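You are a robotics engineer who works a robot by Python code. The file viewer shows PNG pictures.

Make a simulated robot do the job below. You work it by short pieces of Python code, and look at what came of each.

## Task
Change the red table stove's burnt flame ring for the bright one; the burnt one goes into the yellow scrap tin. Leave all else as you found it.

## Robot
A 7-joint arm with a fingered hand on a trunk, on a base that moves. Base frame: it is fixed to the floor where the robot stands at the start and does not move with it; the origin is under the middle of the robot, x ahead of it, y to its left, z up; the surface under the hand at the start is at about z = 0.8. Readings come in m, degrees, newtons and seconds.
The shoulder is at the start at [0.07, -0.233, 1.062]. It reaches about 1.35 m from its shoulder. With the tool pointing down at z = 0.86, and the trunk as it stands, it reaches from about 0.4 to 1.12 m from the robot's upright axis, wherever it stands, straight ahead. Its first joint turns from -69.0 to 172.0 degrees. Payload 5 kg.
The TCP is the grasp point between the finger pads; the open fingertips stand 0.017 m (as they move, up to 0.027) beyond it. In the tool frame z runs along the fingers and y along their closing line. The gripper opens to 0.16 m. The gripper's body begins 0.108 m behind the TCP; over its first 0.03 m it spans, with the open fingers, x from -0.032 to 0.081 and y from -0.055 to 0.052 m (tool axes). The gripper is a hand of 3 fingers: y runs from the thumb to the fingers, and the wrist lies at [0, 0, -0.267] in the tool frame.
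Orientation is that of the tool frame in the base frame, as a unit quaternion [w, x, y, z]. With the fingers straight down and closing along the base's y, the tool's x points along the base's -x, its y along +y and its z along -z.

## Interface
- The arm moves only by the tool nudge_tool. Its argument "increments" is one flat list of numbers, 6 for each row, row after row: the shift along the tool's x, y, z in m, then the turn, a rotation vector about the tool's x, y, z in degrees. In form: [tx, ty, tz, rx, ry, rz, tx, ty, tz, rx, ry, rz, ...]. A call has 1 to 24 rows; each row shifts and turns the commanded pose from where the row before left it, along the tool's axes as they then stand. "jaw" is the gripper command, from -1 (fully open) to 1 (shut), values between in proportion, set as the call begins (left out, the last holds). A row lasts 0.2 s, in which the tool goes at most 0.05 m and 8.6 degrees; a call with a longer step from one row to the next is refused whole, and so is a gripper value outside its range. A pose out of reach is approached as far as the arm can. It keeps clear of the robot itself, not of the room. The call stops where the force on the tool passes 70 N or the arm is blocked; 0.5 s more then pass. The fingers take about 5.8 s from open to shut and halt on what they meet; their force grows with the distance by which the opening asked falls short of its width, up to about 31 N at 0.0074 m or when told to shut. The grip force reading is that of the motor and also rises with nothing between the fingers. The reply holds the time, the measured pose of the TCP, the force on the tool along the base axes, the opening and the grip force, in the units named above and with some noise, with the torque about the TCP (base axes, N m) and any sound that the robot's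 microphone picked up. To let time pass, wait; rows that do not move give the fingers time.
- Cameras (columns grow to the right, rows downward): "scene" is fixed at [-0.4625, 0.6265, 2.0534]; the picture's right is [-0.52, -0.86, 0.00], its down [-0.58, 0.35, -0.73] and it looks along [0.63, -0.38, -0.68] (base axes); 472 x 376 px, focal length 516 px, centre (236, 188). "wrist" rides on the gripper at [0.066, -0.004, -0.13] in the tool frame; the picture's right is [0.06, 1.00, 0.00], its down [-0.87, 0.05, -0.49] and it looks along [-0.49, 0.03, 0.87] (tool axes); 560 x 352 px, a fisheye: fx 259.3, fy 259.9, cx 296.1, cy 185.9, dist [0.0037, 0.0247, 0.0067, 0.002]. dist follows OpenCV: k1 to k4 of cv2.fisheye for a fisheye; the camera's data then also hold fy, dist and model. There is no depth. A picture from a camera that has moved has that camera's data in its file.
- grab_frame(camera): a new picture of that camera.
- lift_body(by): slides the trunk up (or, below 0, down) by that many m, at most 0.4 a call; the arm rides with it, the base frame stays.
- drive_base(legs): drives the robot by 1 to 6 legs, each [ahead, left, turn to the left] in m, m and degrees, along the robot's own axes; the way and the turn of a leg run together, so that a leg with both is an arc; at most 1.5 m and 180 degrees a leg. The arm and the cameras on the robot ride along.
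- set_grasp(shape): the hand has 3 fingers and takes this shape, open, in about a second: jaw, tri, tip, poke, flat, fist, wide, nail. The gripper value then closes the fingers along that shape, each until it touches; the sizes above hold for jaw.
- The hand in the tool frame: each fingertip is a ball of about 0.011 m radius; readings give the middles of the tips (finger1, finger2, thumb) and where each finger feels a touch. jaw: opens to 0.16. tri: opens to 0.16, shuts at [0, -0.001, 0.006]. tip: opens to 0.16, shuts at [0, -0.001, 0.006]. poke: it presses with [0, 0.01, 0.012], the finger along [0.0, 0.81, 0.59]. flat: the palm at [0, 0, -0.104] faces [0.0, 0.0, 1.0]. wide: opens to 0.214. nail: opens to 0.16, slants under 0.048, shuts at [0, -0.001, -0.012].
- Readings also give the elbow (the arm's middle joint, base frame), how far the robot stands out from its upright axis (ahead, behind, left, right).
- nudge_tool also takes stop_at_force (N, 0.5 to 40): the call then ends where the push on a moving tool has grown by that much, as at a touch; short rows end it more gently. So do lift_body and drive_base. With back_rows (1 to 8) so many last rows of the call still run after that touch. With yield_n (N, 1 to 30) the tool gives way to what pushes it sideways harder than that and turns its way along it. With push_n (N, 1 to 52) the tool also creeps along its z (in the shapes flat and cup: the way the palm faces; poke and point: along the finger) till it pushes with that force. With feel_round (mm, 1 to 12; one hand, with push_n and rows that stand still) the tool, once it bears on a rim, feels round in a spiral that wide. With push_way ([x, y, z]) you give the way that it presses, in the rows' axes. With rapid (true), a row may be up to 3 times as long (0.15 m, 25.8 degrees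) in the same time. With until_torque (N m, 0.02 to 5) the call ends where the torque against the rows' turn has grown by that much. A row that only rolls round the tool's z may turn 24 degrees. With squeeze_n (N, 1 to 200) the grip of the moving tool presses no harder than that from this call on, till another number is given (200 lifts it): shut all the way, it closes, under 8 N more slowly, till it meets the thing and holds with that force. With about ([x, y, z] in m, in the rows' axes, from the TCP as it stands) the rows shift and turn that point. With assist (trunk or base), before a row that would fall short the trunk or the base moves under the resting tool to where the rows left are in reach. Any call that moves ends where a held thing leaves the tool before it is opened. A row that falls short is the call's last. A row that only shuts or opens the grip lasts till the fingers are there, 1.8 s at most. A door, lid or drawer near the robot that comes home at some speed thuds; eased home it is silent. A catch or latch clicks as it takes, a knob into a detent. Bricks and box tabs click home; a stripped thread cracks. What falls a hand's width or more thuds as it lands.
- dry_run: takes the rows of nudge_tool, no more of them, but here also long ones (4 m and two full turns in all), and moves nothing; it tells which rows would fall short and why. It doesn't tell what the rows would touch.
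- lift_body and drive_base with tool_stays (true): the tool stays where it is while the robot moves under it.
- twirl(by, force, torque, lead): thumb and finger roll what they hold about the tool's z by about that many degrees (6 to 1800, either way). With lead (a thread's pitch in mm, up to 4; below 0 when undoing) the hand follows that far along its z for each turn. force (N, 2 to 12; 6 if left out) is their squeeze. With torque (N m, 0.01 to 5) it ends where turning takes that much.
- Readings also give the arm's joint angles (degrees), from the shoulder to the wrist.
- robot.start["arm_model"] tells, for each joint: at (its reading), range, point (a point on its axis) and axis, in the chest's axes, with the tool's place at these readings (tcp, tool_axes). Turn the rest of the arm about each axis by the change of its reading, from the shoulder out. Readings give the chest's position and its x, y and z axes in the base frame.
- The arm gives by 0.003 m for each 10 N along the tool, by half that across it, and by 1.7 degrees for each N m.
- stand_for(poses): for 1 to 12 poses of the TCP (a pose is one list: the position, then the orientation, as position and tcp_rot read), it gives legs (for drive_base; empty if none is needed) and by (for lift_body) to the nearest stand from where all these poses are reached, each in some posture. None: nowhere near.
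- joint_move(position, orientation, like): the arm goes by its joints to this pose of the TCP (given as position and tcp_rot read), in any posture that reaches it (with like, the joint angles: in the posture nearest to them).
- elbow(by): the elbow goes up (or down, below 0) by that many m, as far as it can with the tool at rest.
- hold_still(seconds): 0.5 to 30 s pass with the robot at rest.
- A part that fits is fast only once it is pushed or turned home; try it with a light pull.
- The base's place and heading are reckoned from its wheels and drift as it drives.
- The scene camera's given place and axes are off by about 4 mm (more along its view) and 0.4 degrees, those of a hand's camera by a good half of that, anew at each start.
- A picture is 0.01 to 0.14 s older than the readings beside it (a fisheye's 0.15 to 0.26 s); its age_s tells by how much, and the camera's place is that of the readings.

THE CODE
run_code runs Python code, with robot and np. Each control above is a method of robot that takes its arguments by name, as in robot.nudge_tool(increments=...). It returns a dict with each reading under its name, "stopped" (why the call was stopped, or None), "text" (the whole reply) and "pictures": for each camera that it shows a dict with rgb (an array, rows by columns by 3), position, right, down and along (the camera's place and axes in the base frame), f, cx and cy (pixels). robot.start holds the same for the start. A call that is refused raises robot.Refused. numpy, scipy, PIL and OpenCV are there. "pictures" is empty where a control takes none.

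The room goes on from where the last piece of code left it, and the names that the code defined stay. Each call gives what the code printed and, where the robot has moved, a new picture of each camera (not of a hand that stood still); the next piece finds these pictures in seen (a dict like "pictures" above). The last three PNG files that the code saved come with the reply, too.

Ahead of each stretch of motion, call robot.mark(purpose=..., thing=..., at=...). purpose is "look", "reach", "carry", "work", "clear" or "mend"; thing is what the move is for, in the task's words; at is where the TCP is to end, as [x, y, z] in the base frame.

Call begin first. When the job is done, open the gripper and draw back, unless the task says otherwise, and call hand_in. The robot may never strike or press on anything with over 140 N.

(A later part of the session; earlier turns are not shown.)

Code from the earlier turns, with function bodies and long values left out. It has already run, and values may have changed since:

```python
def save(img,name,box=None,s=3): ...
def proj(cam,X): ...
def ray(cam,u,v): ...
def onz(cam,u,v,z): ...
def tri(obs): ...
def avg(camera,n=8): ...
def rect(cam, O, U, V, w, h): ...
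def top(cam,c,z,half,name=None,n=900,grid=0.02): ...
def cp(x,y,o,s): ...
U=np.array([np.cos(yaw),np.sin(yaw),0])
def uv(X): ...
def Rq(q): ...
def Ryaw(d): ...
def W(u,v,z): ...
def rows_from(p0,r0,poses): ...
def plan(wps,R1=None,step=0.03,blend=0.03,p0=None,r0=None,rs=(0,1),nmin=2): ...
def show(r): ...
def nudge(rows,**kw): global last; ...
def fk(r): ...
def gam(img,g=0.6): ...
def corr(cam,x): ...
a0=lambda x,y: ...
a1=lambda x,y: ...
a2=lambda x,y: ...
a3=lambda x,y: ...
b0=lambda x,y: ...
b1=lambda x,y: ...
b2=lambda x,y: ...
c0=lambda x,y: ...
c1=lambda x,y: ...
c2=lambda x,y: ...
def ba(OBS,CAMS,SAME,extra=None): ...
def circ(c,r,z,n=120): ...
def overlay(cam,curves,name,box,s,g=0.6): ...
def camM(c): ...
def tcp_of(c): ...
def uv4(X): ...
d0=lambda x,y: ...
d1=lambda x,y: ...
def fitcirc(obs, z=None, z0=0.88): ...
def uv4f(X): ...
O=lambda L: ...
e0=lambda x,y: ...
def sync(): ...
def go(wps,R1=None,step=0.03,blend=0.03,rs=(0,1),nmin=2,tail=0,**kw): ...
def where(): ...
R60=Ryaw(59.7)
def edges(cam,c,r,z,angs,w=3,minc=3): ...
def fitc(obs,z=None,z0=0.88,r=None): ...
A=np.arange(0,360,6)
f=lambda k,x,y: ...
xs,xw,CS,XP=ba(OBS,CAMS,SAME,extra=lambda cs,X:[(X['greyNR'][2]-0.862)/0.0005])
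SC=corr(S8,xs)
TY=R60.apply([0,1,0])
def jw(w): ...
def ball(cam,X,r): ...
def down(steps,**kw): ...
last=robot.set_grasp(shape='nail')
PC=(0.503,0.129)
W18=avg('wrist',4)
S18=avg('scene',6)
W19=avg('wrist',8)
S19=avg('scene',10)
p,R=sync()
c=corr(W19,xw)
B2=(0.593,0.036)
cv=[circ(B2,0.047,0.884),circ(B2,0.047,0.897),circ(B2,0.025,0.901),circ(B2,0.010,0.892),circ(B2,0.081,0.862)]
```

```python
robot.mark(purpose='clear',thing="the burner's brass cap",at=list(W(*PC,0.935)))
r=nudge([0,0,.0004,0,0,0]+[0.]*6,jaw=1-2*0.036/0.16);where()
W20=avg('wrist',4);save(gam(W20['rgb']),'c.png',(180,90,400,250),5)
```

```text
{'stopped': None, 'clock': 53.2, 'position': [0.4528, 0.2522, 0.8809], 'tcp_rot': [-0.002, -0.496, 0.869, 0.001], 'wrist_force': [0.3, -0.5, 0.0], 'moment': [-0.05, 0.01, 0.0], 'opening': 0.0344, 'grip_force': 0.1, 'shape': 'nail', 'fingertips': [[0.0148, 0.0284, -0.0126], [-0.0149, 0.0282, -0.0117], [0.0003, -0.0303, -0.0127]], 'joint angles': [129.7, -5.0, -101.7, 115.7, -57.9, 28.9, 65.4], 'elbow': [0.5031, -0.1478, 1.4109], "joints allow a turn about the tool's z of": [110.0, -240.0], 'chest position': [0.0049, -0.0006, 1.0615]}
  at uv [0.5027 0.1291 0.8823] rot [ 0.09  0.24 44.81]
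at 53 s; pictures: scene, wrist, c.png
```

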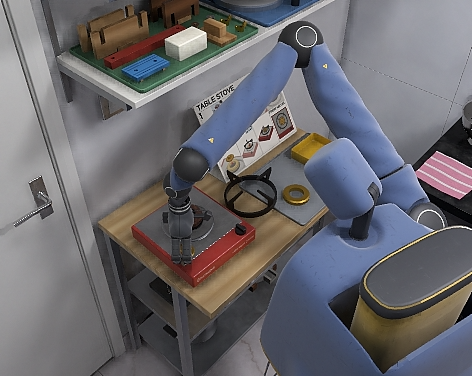

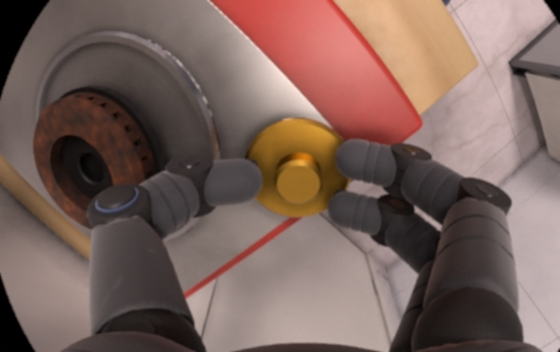

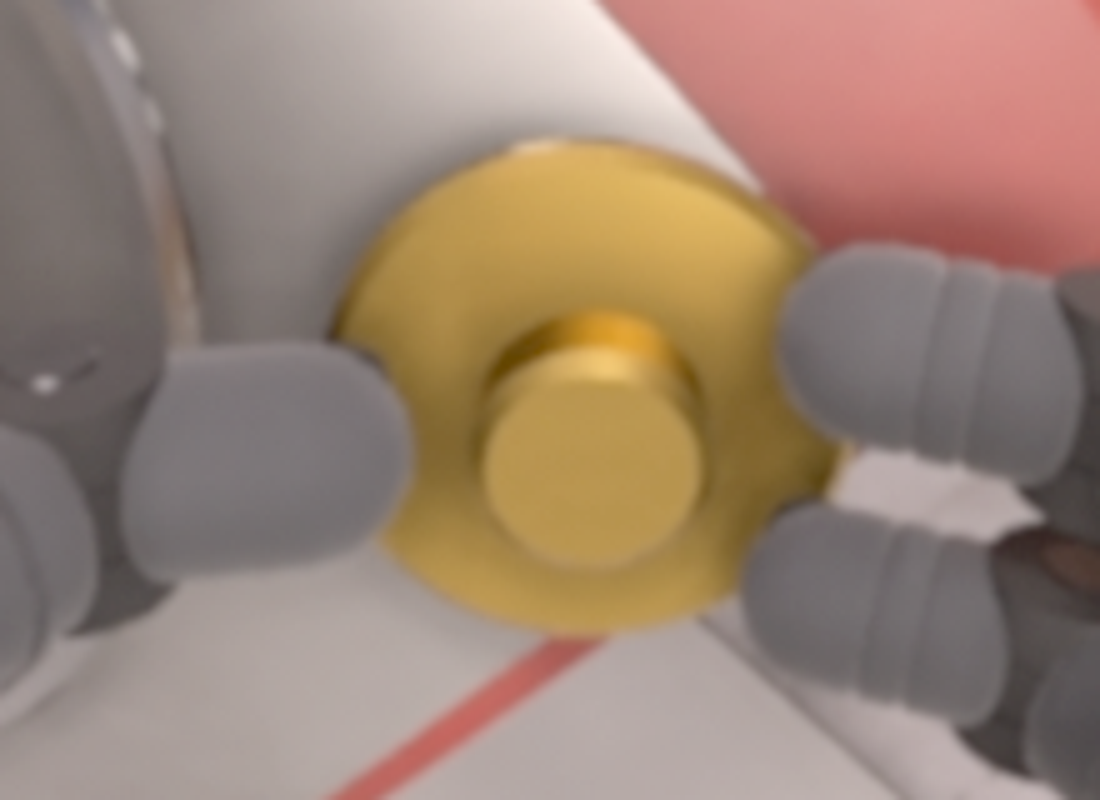

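```python
def jn(w): return float(1-2*w/0.16)
BR=(0.5935,0.0355)
robot.mark(purpose='reach',thing="the burnt flame ring",at=list(W(*BR,0.90)))
r=go([W(*PC,0.955),W(*BR,0.955),W(*BR,0.935)],R60,step=0.016,blend=0.025,jaw=jn(0.112))
W21=avg('wrist',6);S21=avg('scene',6)
c=corr(W21,xw)
cv=[circ(BR,0.0475,0.897),circ(BR,0.026,0.901),circ(BR,0.010,0.892),circ(BR,0.081,0.862)]
overlay(c,cv,'a.png',(60,20,530,300),3);save(gam(S21['rgb'],0.7),'b.png',(140,170,240,270),10)
print(fitc(edges(c,BR,0.026,0.901,A,4),z=0.901))
```

```text
{'stopped': None, 'clock': 56.4, 'position': [0.5658, 0.1851, 0.9352], 'tcp_rot': [0.002, -0.499, 0.867, 0.001], 'wrist_force': [0.4, -0.7, -0.1], 'moment': [-0.02, 0.02, 0.02], 'opening': 0.1116, 'grip_force': 0.1, 'shape': 'nail', 'fingertips': [[0.015, 0.0662, 0.0078], [-0.0153, 0.067, 0.0078], [-0.0003, -0.0675, 0.005]], 'joint angles': [132.2, 3.4, -107.3, 110.5, -60.5, 33.9, 49.8], 'elbow': [0.4954, -0.2288, 1.4322], "joints allow a turn about the tool's z of": [120.0, -240.0], 'chest position': [0.0053, -0.0011, 1.0619]}
  at uv [0.5948 0.0341 0.9357] rot [ 0.08 -0.46 45.29]
(array([0.594 , 0.0335, 0.0261, 0.901 ]), 9e-05, 60)
at 56 s; pictures: scene, wrist, a.png, b.png
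```

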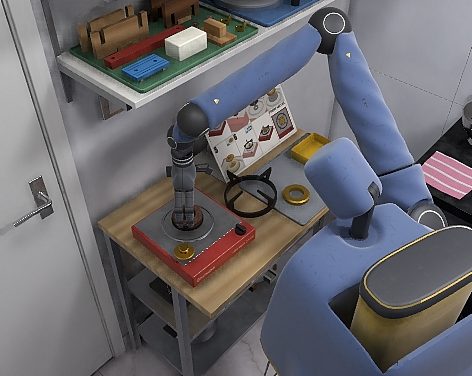

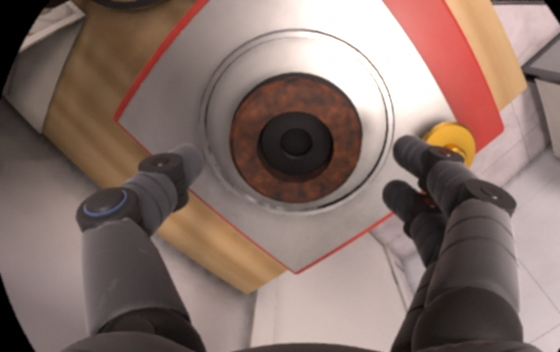

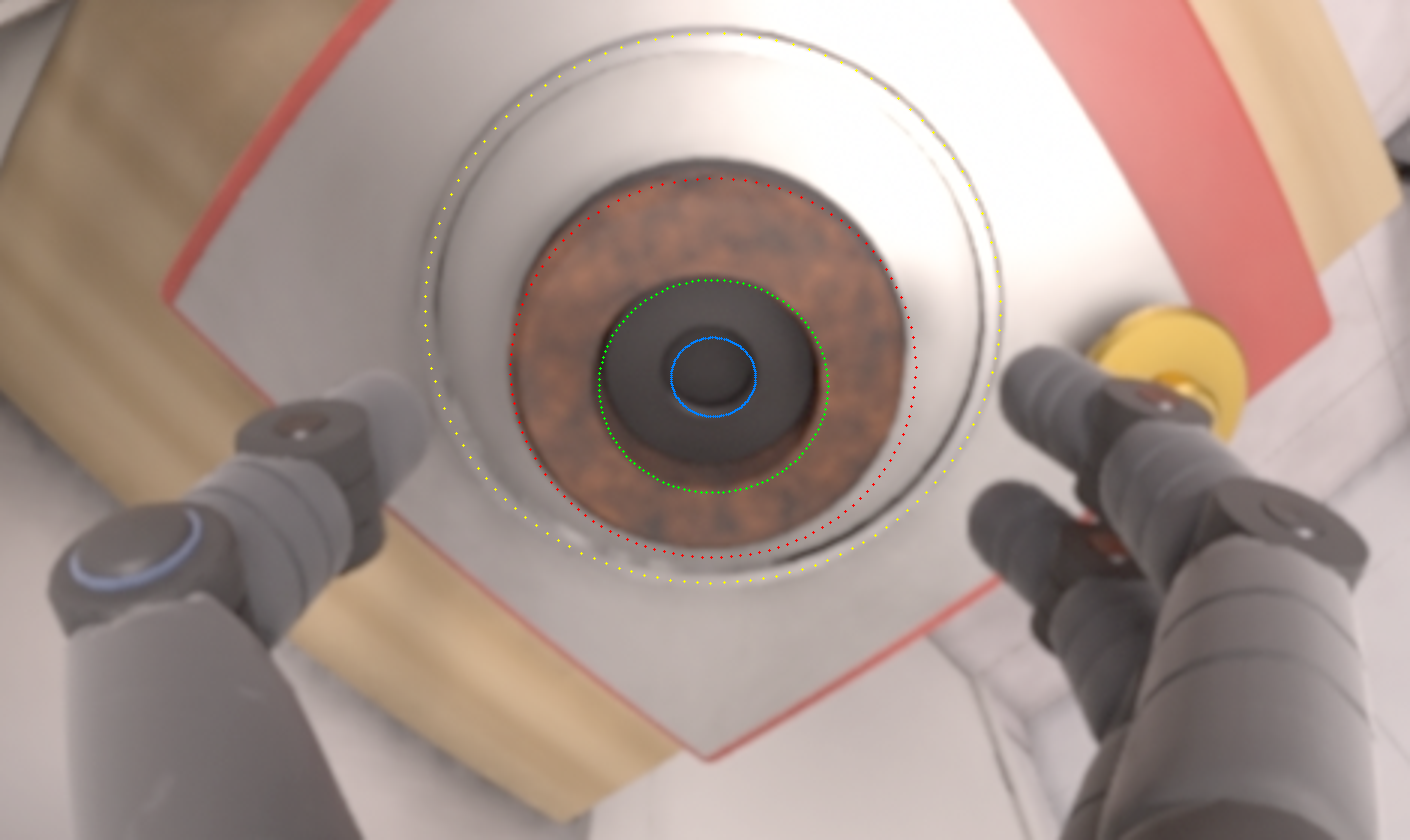

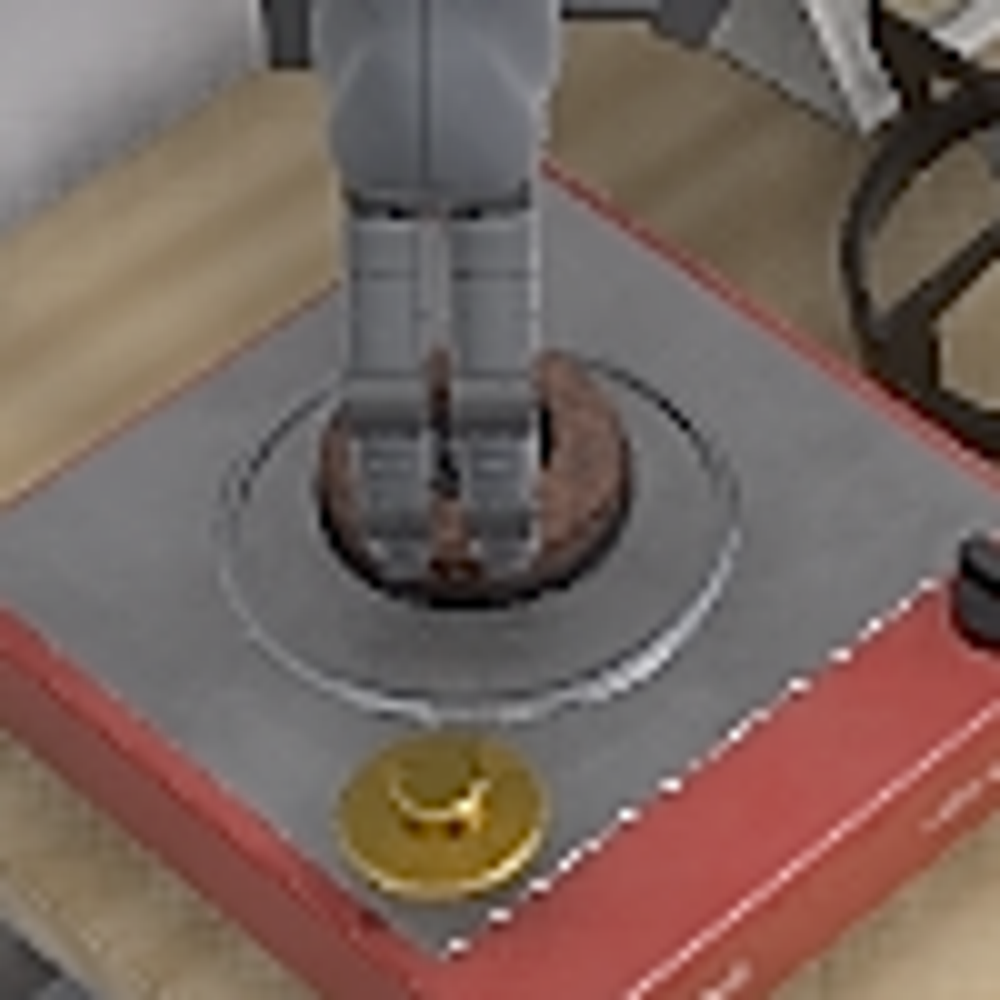

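```python
BIAS=np.array([0.002,-0.0004])
r=go([W(0.5958,0.0332,0.898)],R60,step=0.011)
W22=avg('wrist',6);c=corr(W22,xw);print(fitc(edges(c,BR,0.026,0.901,A,5),z=0.901))
r=nudge([0.]*12,jaw=1,squeeze_n=24);Ring_home,Ring_R=where()
W23=avg('wrist',6);c=corr(W23,xw);print(fitc(edges(c,BR,0.026,0.901,A,5),z=0.901))
save(gam(W23['rgb']),'a.png',(100,20,490,300),3.3)
```

```text
{'stopped': None, 'clock': 57.7, 'position': [0.5664, 0.1834, 0.8969], 'tcp_rot': [-0.002, -0.495, 0.869, -0.001], 'wrist_force': [0.3, -0.5, 0.3], 'moment': [0.01, -0.01, 0.01], 'opening': 0.1116, 'grip_force': 0.0, 'shape': 'nail', 'fingertips': [[0.015, 0.0662, 0.0078], [-0.0153, 0.067, 0.0078], [-0.0003, -0.0675, 0.005]], 'joint angles': [129.9, 2.5, -109.0, 111.2, -59.4, 31.1, 51.0], 'elbow': [0.5123, -0.2229, 1.4132], "joints allow a turn about the tool's z of": [120.0, -240.0], 'chest position': [0.0043, -0.0021, 1.0615]}
  at uv [0.5955 0.0331 0.8976] rot [-0.15  0.   44.72]
(array([0.5931, 0.0332, 0.0258, 0.901 ]), 8e-05, 60)
{'stopped': None, 'clock': 59.8, 'position': [0.5669, 0.1837, 0.8968], 'tcp_rot': [-0.002, -0.495, 0.869, 0.0], 'wrist_force': [-2.0, -0.8, 0.7], 'mean force': [-0.53, 0.42, 0.35], 'moment': [0.04, 0.04, -0.05], 'opening': 0.087, 'grip_force': 9.2, 'shape': 'nail', 'fingertips': [[0.0155, 0.053, 0.0065], [-0.0156, 0.0543, 0.0064], [0.0008, -0.0544, 0.0054]], 'touch': [[0.0126, 0.0465, 0.0095], [-0.0144, 0.0471, 0.0103], [-0.0008, -0.0461, 0.0052]], 'joint angles': [129.8, 2.6, -108.9, 111.2, -59.4, 31.2, 51.0], 'elbow': [0.5097, -0.2242, 1.4112], "joints allow a turn about the tool's z of": [120.0, -240.0], 'chest position': [0.004, -0.002, 1.0615]}
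  at uv [0.5957 0.034  0.8985] rot [-3.000e-02  1.000e-02  4.482e+01]
(array([0.5941, 0.0359, 0.0266, 0.901 ]), 5e-05, 60)
at 60 s; pictures: scene, wrist, a.png
```

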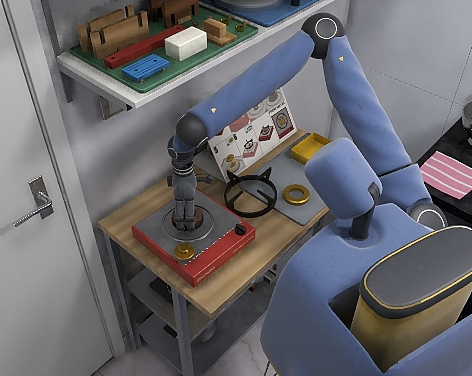

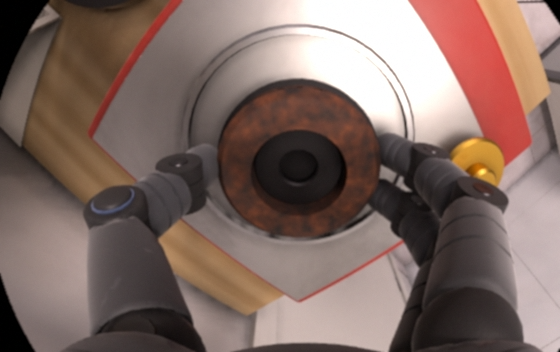

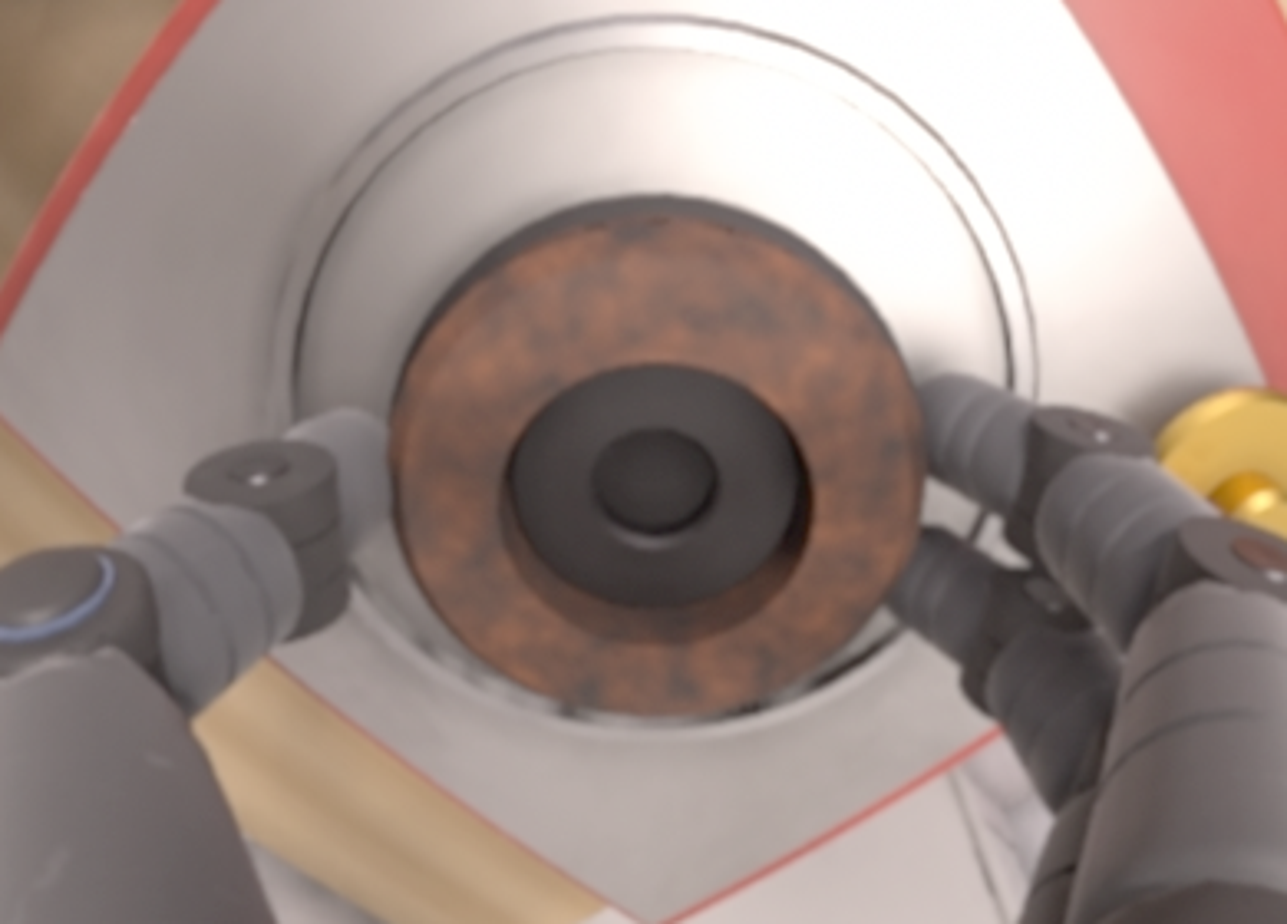

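```python
im=np.hstack([gam(w['rgb'],0.5)[65:250,200:400] for w in(W22,W23)]);save(im,'a.png',None,4)
for w in (W21,W22,W23):
    c=corr(w,xw);print(fitc(edges(c,(0.5935,0.034),0.0105,0.892,A,4,1),z=0.892),fitc(edges(c,(0.5935,0.034),0.050,0.884,np.r_[170:280:3],5),z=0.884,r=0.05),fitc(edges(c,(0.5935,0.034),0.047,0.897,np.r_[-50:140:3],6),z=0.897))
```

```text
(array([0.5924, 0.0329, 0.0109, 0.892 ]), 0.00029, 60) (array([0.594 , 0.0341, 0.05  , 0.884 ]), 0.00019, 37) (array([0.594 , 0.0335, 0.0463, 0.897 ]), 7e-05, 62)
(array([0.5915, 0.0324, 0.0106, 0.892 ]), 0.00022, 58) (array([0.5937, 0.0341, 0.05  , 0.884 ]), 0.00031, 37) (array([0.5957, 0.0367, 0.0454, 0.897 ]), 0.00085, 62)
(array([0.593 , 0.0344, 0.0109, 0.892 ]), 0.00025, 60) (array([0.594 , 0.0351, 0.05  , 0.884 ]), 0.00016, 37) (array([0.5946, 0.0366, 0.0469, 0.897 ]), 0.00027, 52)
at 60 s; pictures: a.png
```

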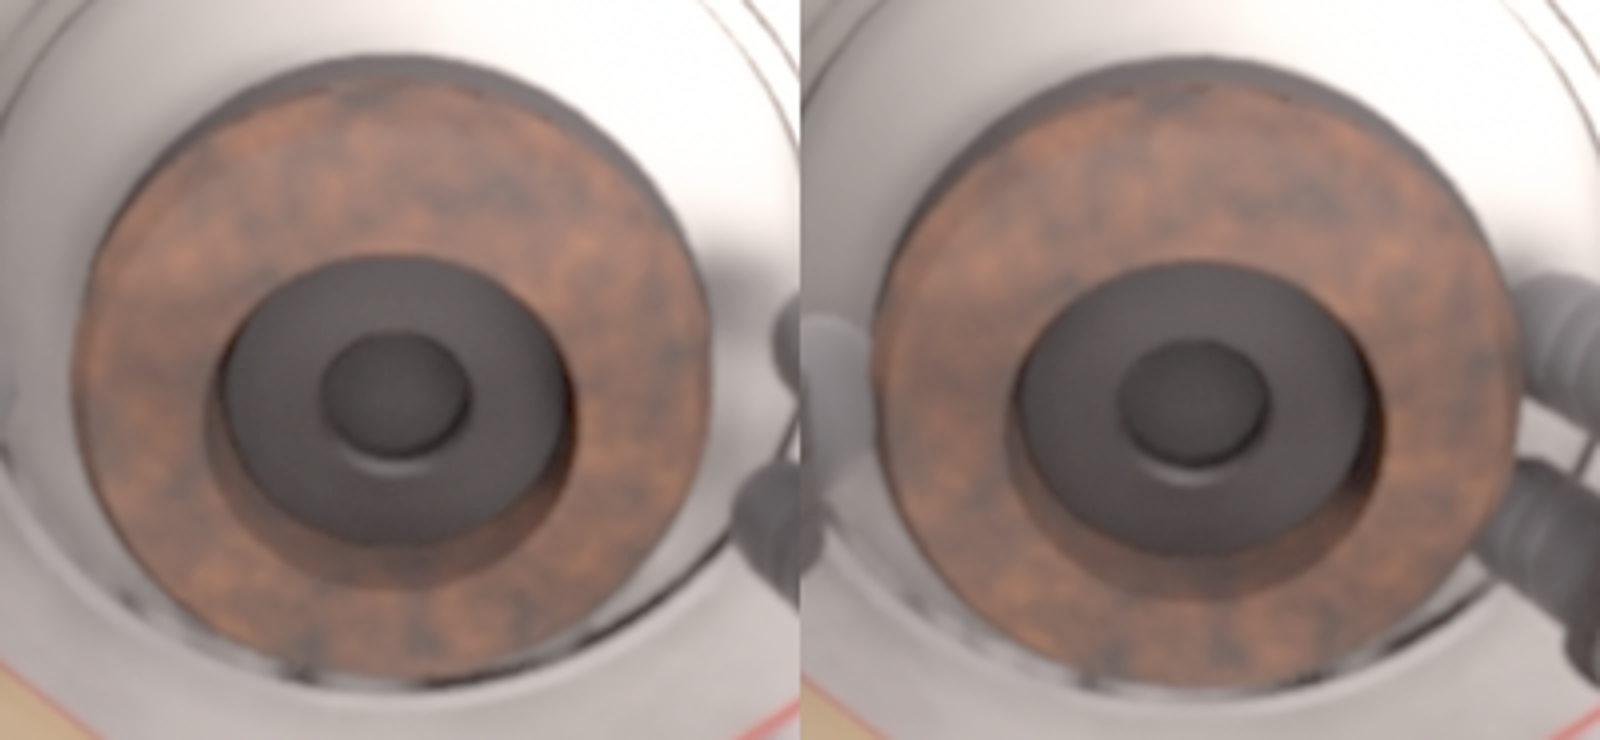

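```python
robot.mark(purpose='carry',thing="the burnt flame ring",at=list(W(0.54,-0.565,0.825)))
r=down([-.001,-.0015,-.002,-.0025,-.002,0,0],jaw=1,squeeze_n=24)
W24=avg('wrist',6);S24=avg('scene',6)
im=np.hstack([gam(w['rgb'],0.5)[65:250,200:400] for w in(W23,W24)]);save(im,'a.png',None,4);save(gam(S24['rgb'],0.6),'b.png',(150,180,230,265),12)
```

```text
{'stopped': None, 'clock': 61.7, 'position': [0.5644, 0.184, 0.9045], 'tcp_rot': [-0.001, -0.496, 0.868, -0.001], 'wrist_force': [-0.6, -0.5, -2.0], 'mean force': [0.24, 0.1, -2.1], 'moment': [0.0, 0.0, -0.02], 'opening': 0.0835, 'grip_force': 23.9, 'shape': 'nail', 'fingertips': [[0.0151, 0.0525, 0.0059], [-0.0146, 0.0534, 0.0061], [-0.0001, -0.0541, 0.0048]], 'touch': [[0.0135, 0.0449, 0.0072], [-0.0145, 0.0452, 0.0076], [-0.0019, -0.046, 0.0042]], 'joint angles': [130.4, 2.7, -108.5, 111.1, -59.8, 31.7, 50.9], 'elbow': [0.5094, -0.2215, 1.4186], "joints allow a turn about the tool's z of": [120.0, -240.0], 'chest position': [0.0043, -0.002, 1.0615]}
  at uv [0.5949 0.0355 0.9054] rot [-1.400e-01 -3.000e-02  4.466e+01]
at 62 s; pictures: scene, wrist, a.png, b.png
```

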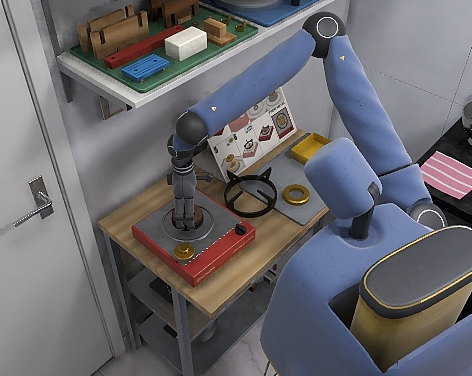

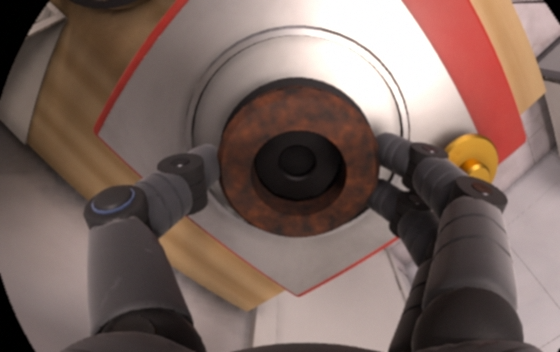

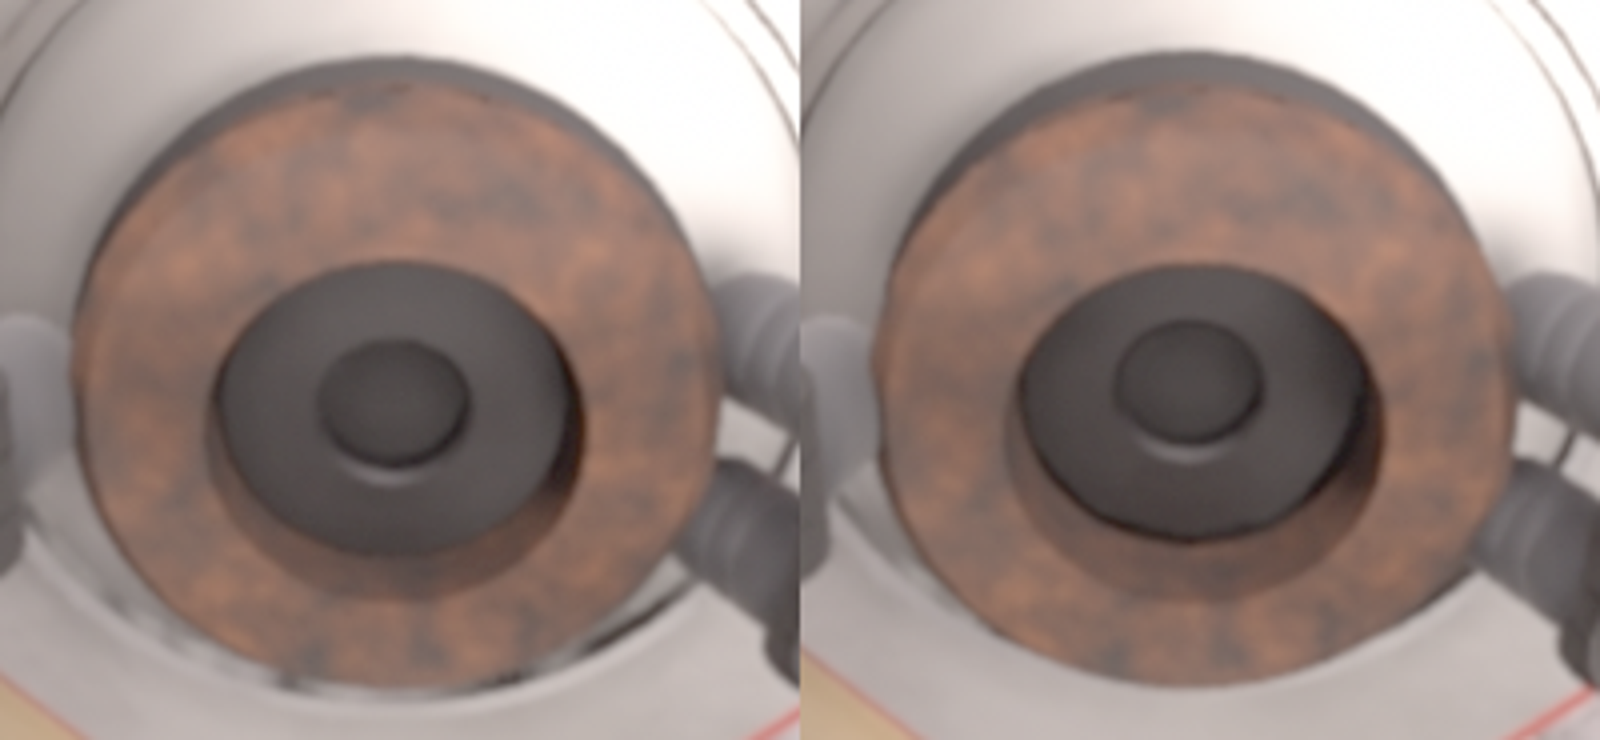

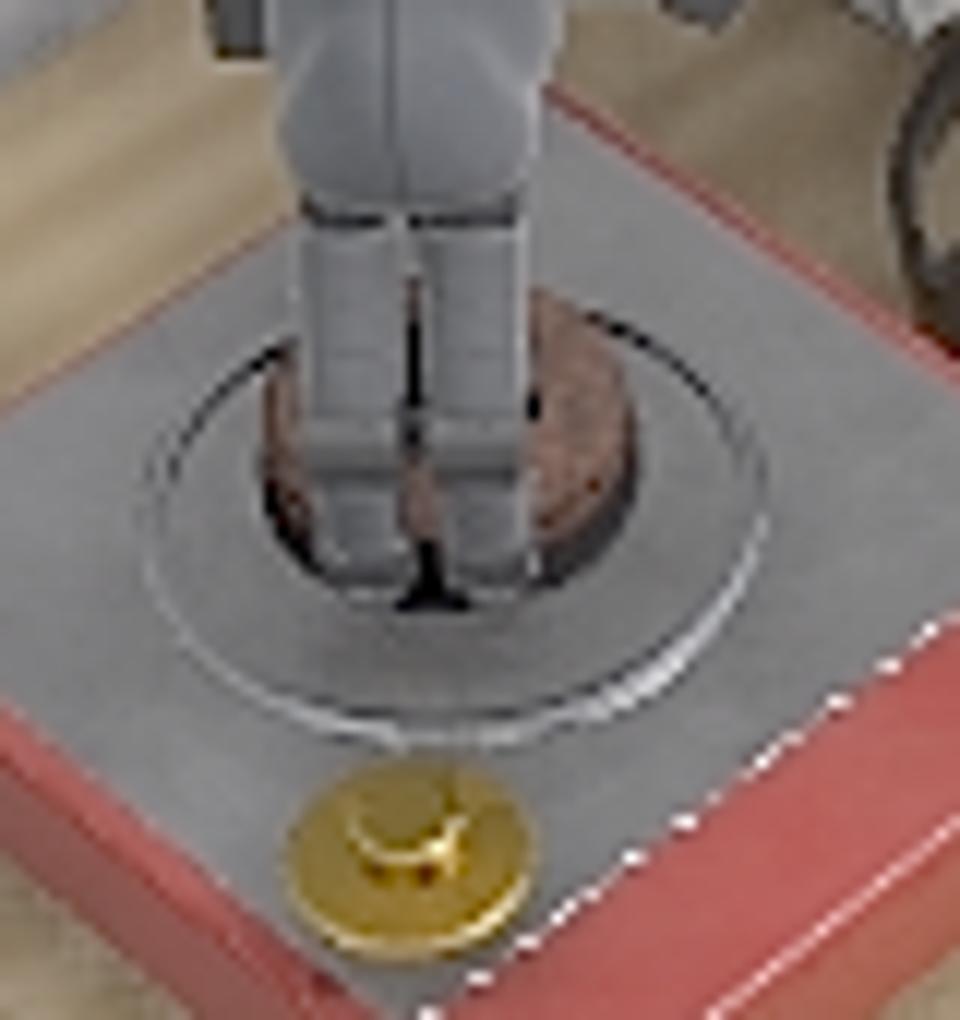

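```python
for n,(k,u_,v_) in {'FL':a1(606,484),'FR':a1(765,368),'NL':b1(303,497),'NR':b1(110,578)}.items(): print(n,uv(onz(CS[k],u_,v_,0.843)))
TIN=(0.54,-0.567)
p,R=sync();rows=plan([W(0.595,0.035,0.945),W(0.545,-0.50,0.945),W(TIN[0],TIN[1]+0.01,0.90)],R60,0.04,0.03,p0=p,r0=R)
print(len(rows)//6,robot.dry_run(increments=rows+[0,0,.07,0,0,0])['text'])
```

```text
FL [ 0.611 -0.493  0.843]
FR [ 0.614 -0.633  0.843]
NL [ 0.464 -0.495  0.843]
NR [ 0.469 -0.641  0.843]
17 every row is in reach
fingertips at the last pose, as now bent (base frame): [[0.611, -0.389, 0.824], [0.625, -0.362, 0.824], [0.71, -0.429, 0.825]]
at 62 s; pictures: scene, wrist
```

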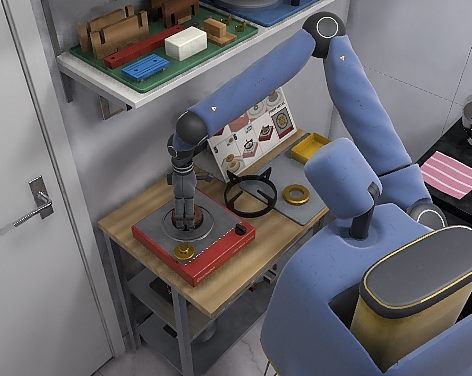

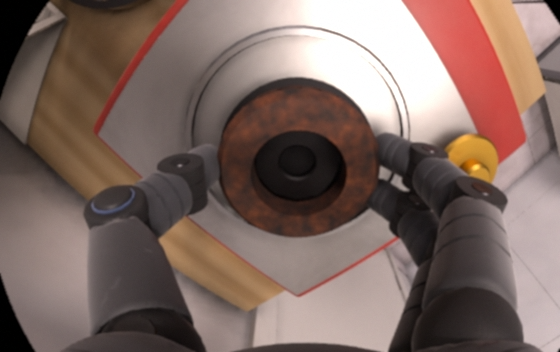

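```python
d=ray(SC,331,120);print('room corner',uv(SC['position']+d*(0.885-SC['position']@U)/(d@U)))
TIN=(0.541,-0.568)
r=go([W(0.595,0.035,0.938),W(*TIN,0.938),W(*TIN,0.89)],R60,step=0.036,blend=0.03,tail=1)
print([uv(p) for p in fk(last)[3:]])
W25=avg('wrist',6);S25=avg('scene',8)
c=corr(W25,xw)
def sq(u0,u1,v0,v1,z): 
    t=np.linspace(0,1,30);return np.array([W(u0+(u1-u0)*a,v,z) for a in t for v in(v0,v1)]+[W(u,v0+(v1-v0)*a,z) for a in t for u in(u0,u1)])
overlay(c,[sq(0.467,0.612,-0.494,-0.638,0.843)],'a.png',(0,0,560,352),2.5,0.8);save(gam(S25['rgb'],0.6),'b.png',(150,180,230,265),12)
```

```text
room corner [ 0.885 -1.183  0.481]
{'stopped': None, 'clock': 66.8, 'position': [0.6658, -0.4112, 0.8903], 'tcp_rot': [-0.004, -0.5, 0.866, 0.002], 'wrist_force': [-0.4, 0.1, -1.7], 'moment': [0.01, 0.03, 0.02], 'opening': 0.0834, 'grip_force': 24.0, 'shape': 'nail', 'fingertips': [[0.0151, 0.0525, 0.0059], [-0.0146, 0.0534, 0.0061], [-0.0001, -0.0541, 0.0048]], 'touch': [[0.0141, 0.0451, 0.0077], [-0.0136, 0.0456, 0.0069], [-0.0016, -0.0456, 0.0042]], 'joint angles': [143.6, 50.1, -141.1, 114.2, -72.4, 26.1, -6.8], 'elbow': [0.3191, -0.6511, 1.3461], "joints allow a turn about the tool's z of": [180.0, -160.0], 'chest position': [0.004, -0.0048, 1.0609]}
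  at uv [ 0.5391 -0.5678  0.8904] rot [ 0.1   0.39 45.37]
[array([ 0.143, -0.711,  1.347]), array([ 0.515, -0.53 ,  1.246]), array([ 0.54 , -0.563,  1.161]), array([ 0.54 , -0.563,  1.106]), array([ 0.539, -0.564,  0.894])]
at 67 s; pictures: scene, wrist, a.png, b.png
```

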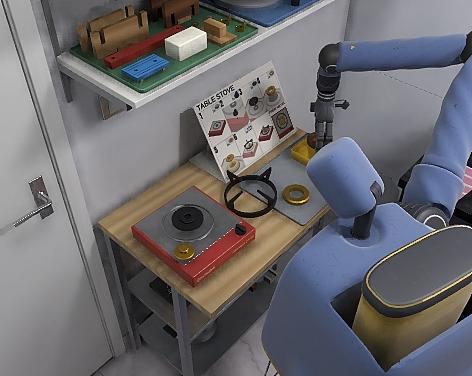

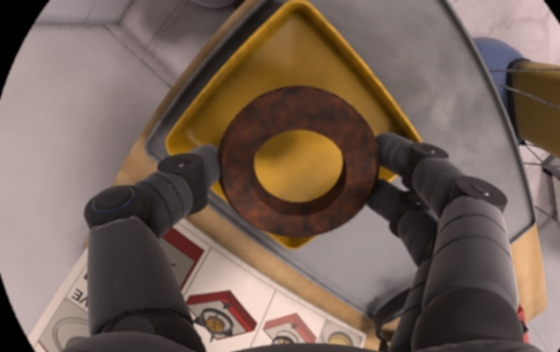

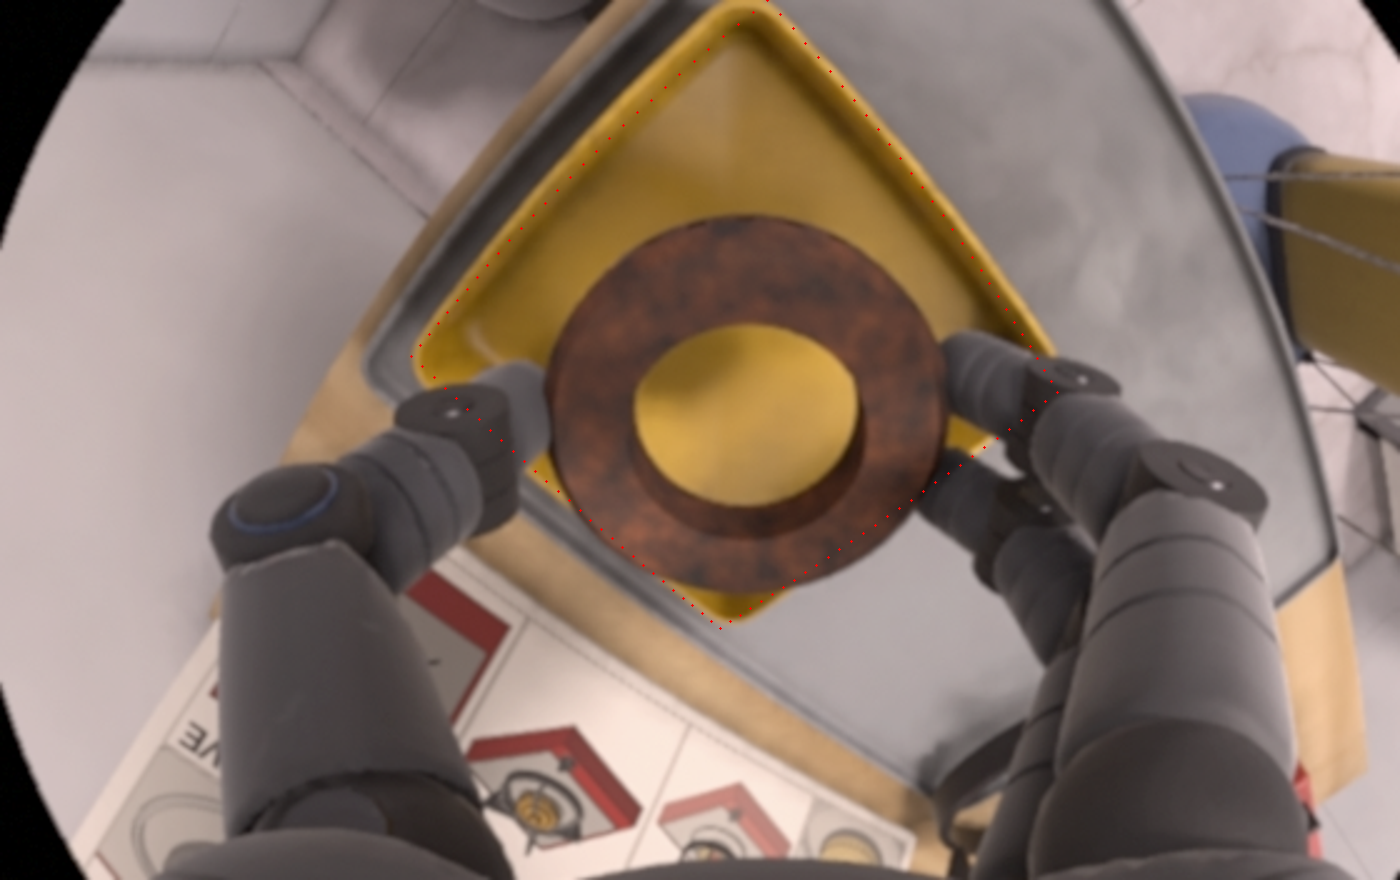

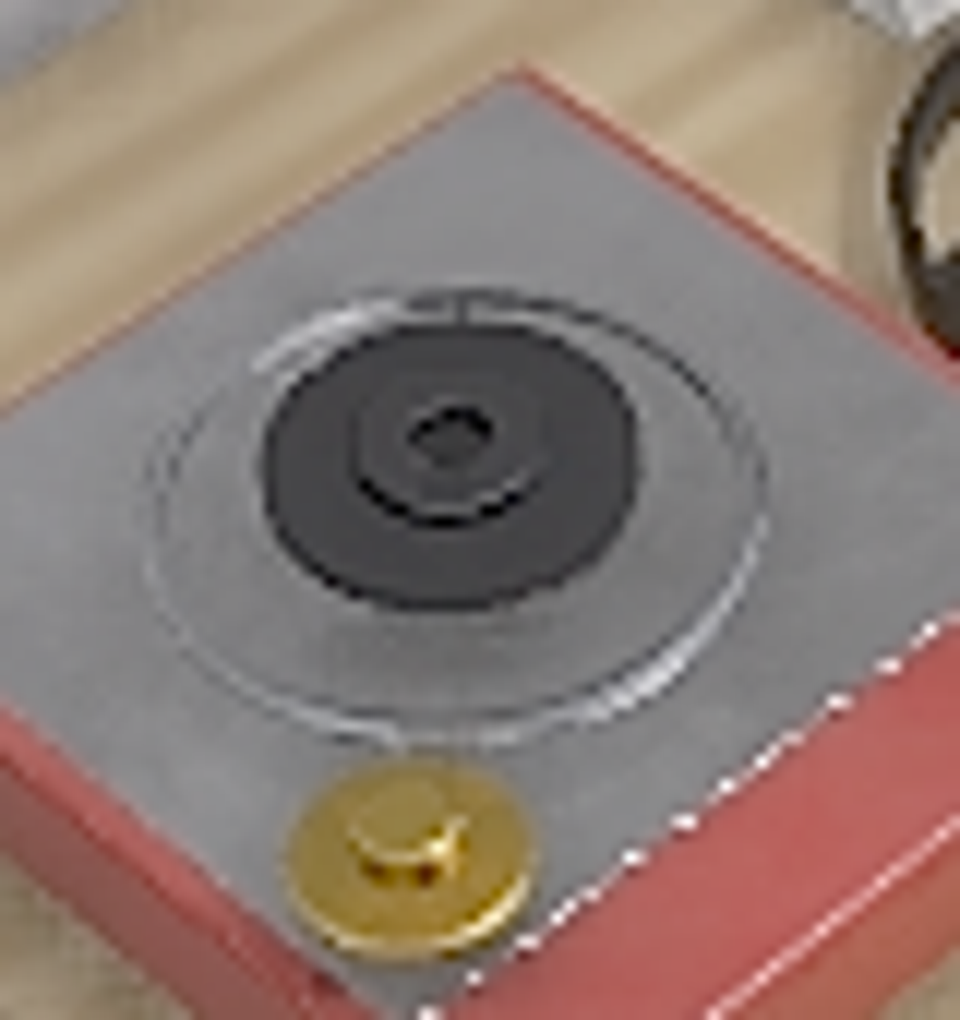

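```python
p,R=sync()
for n,(a,b),xx in (('thumb distal',(455,410),0.013),('finger distal',(1078,378),0.026),('finger mid',(1205,478),0.028)):
    d=R.inv().apply(ray(c,a/2.5,b/2.5));o=R.inv().apply(c['position']-p);X=o+d*(xx-o[0])/d[0];print(n,X.round(4))
T0=W(0.540,-0.568,0)-0.006*TY
r=go([T0+[0,0,0.868],T0+[0,0,0.84]],R60,step=0.012,blend=0.01)
r=down([.004,.004,.003,.002,.002,.0015,.0015,.0015,.0015,.0015],stop_at_force=2.5)
W26=avg('wrist',6);save(gam(W26['rgb'],0.7),'a.png',None,2.5)
```

```text
thumb distal [ 0.013  -0.0552 -0.0216]
finger distal [ 0.026   0.0678 -0.0175]
finger mid [ 0.028   0.0682 -0.0607]
{'stopped': None, 'clock': 68.4, 'position': [0.6747, -0.4146, 0.8403], 'tcp_rot': [0.0, -0.497, 0.868, 0.001], 'wrist_force': [0.3, 0.8, -1.4], 'moment': [0.0, 0.03, -0.01], 'opening': 0.0834, 'grip_force': 23.9, 'shape': 'nail', 'fingertips': [[0.0151, 0.0525, 0.0059], [-0.0146, 0.0534, 0.0061], [-0.0001, -0.0541, 0.0048]], 'touch': [[0.0146, 0.0449, 0.0068], [-0.014, 0.0453, 0.0067], [-0.0012, -0.0455, 0.0038]], 'joint angles': [137.2, 52.5, -137.9, 114.1, -72.1, 20.9, -6.3], 'elbow': [0.3346, -0.6621, 1.3099], "joints allow a turn about the tool's z of": [180.0, -160.0], 'chest position': [0.0042, -0.0048, 1.0609]}
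  at uv [ 0.5479 -0.5718  0.8413] rot [ 0.15 -0.17 44.84]
{'stopped': "stopped in row 6: the force on the tool changed by as much as was asked; the commanded pose now lies on the row's line, as far along as the tool got", 'clock': 70.1, 'position': [0.6757, -0.4146, 0.8269], 'tcp_rot': [0.001, -0.496, 0.868, 0.003], 'wrist_force': [0.3, -0.4, -1.6], 'moment': [0.01, 0.06, 0.02], 'opening': 0.0838, 'grip_force': 24.2, 'shape': 'nail', 'fingertips': [[0.0151, 0.0525, 0.0059], [-0.0146, 0.0534, 0.0061], [-0.0001, -0.0541, 0.0048]], 'touch': [[0.0145, 0.0455, 0.0078], [-0.0145, 0.0462, 0.0071], [0.0, -0.0461, 0.003]], 'joint angles': [135.9, 52.8, -137.8, 114.1, -71.5, 20.0, -6.2], 'elbow': [0.3416, -0.6668, 1.3009], "joints allow a turn about the tool's z of": [180.0, -160.0], 'chest position': [0.0041, -0.0048, 1.0608], 'stopped in row 6': "the force on the tool changed by as much as was asked; the commanded pose now lies on the row's line, as far along as the tool got"}
  at uv [ 0.5485 -0.5721  0.8281] rot [ 0.27 -0.12 44.89]
at 70 s; pictures: scene, wrist, a.png
```

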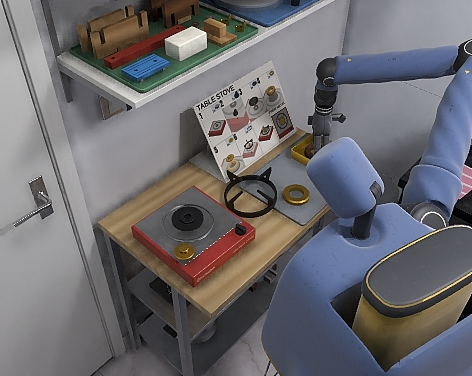

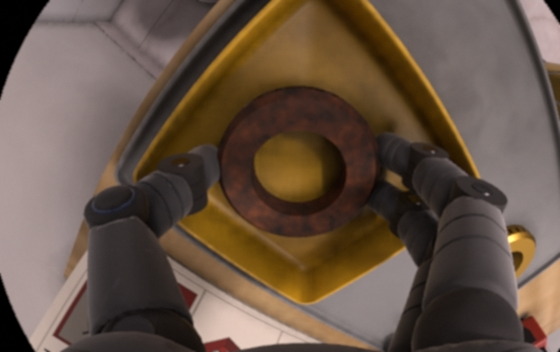

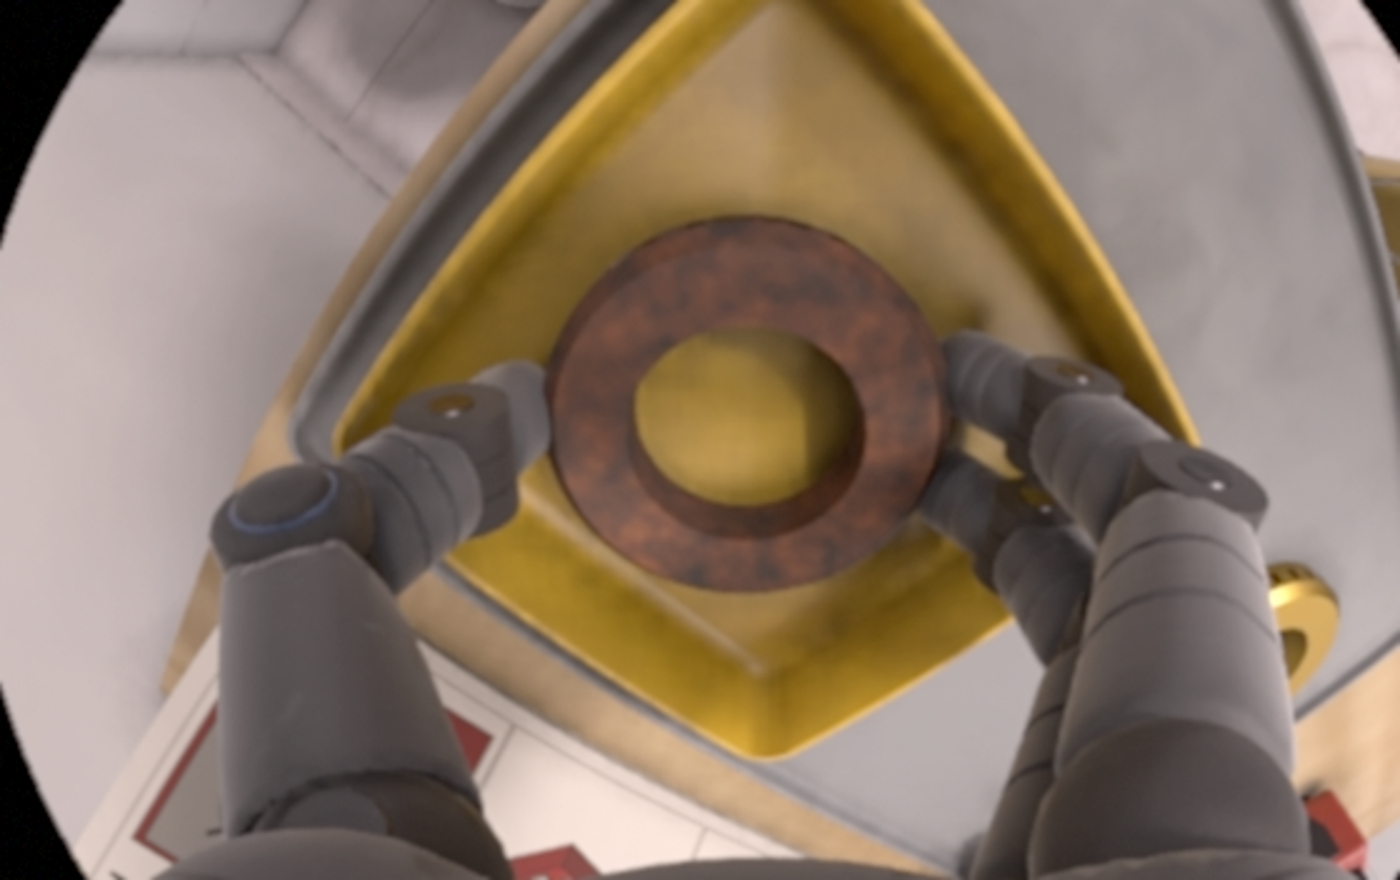

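```python
robot.mark(purpose='clear',thing="the burnt flame ring",at=list(W(0.547,-0.572,0.885)))
p,R=sync();d=R.inv().apply(-0.0015*U)
r=nudge([float(d[0]),float(d[1]),0,0,0,0]+[0.]*6,jaw=jn(0.096));where()
W27=avg('wrist',3)
if r['grip_force']<2:
    r=down([-.004,-.01,-.016,-.016,-.009])
W28=avg('wrist',6);S28=avg('scene',6);save(gam(W27['rgb'],0.7),'a.png',None,2);save(gam(W28['rgb'],0.7),'b.png',None,2)
```

```text
{'stopped': None, 'clock': 71.0, 'position': [0.673, -0.4153, 0.827], 'tcp_rot': [0.001, -0.496, 0.868, 0.002], 'wrist_force': [0.3, -0.1, 1.1], 'moment': [0.03, 0.09, -0.01], 'opening': 0.0926, 'grip_force': 0.0, 'shape': 'nail', 'fingertips': [[0.0146, 0.057, 0.006], [-0.0141, 0.0587, 0.0057], [-0.0006, -0.0587, 0.0049]], 'touch': [[0.0179, 0.0587, 0.0191], [-0.0123, 0.0602, 0.0184], None], 'joint angles': [136.0, 53.0, -137.8, 114.4, -71.6, 19.9, -6.1], 'elbow': [0.3363, -0.6646, 1.2978], "joints allow a turn about the tool's z of": [180.0, -160.0], 'chest position': [0.0039, -0.0047, 1.0609]}
  at uv [ 0.5456 -0.5724  0.8281] rot [ 2.300e-01 -1.000e-02  4.487e+01]
{'stopped': None, 'clock': 72.5, 'position': [0.6729, -0.4149, 0.8813], 'tcp_rot': [0.001, -0.497, 0.868, 0.002], 'wrist_force': [0.2, -0.4, -0.8], 'moment': [-0.01, 0.02, 0.03], 'opening': 0.0975, 'grip_force': 0.1, 'shape': 'nail', 'fingertips': [[0.0138, 0.0592, 0.0063], [-0.0153, 0.0584, 0.0058], [0.0003, -0.0598, 0.0051]], 'joint angles': [140.0, 52.4, -136.7, 113.4, -75.1, 23.9, -7.3], 'elbow': [0.3244, -0.6616, 1.3227], "joints allow a turn about the tool's z of": [180.0, -160.0], 'chest position': [0.0039, -0.0047, 1.0609]}
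  at uv [ 0.5456 -0.5722  0.8814] rot [ 0.16 -0.32 44.87]
at 72 s; pictures: scene, wrist, a.png, b.png
```

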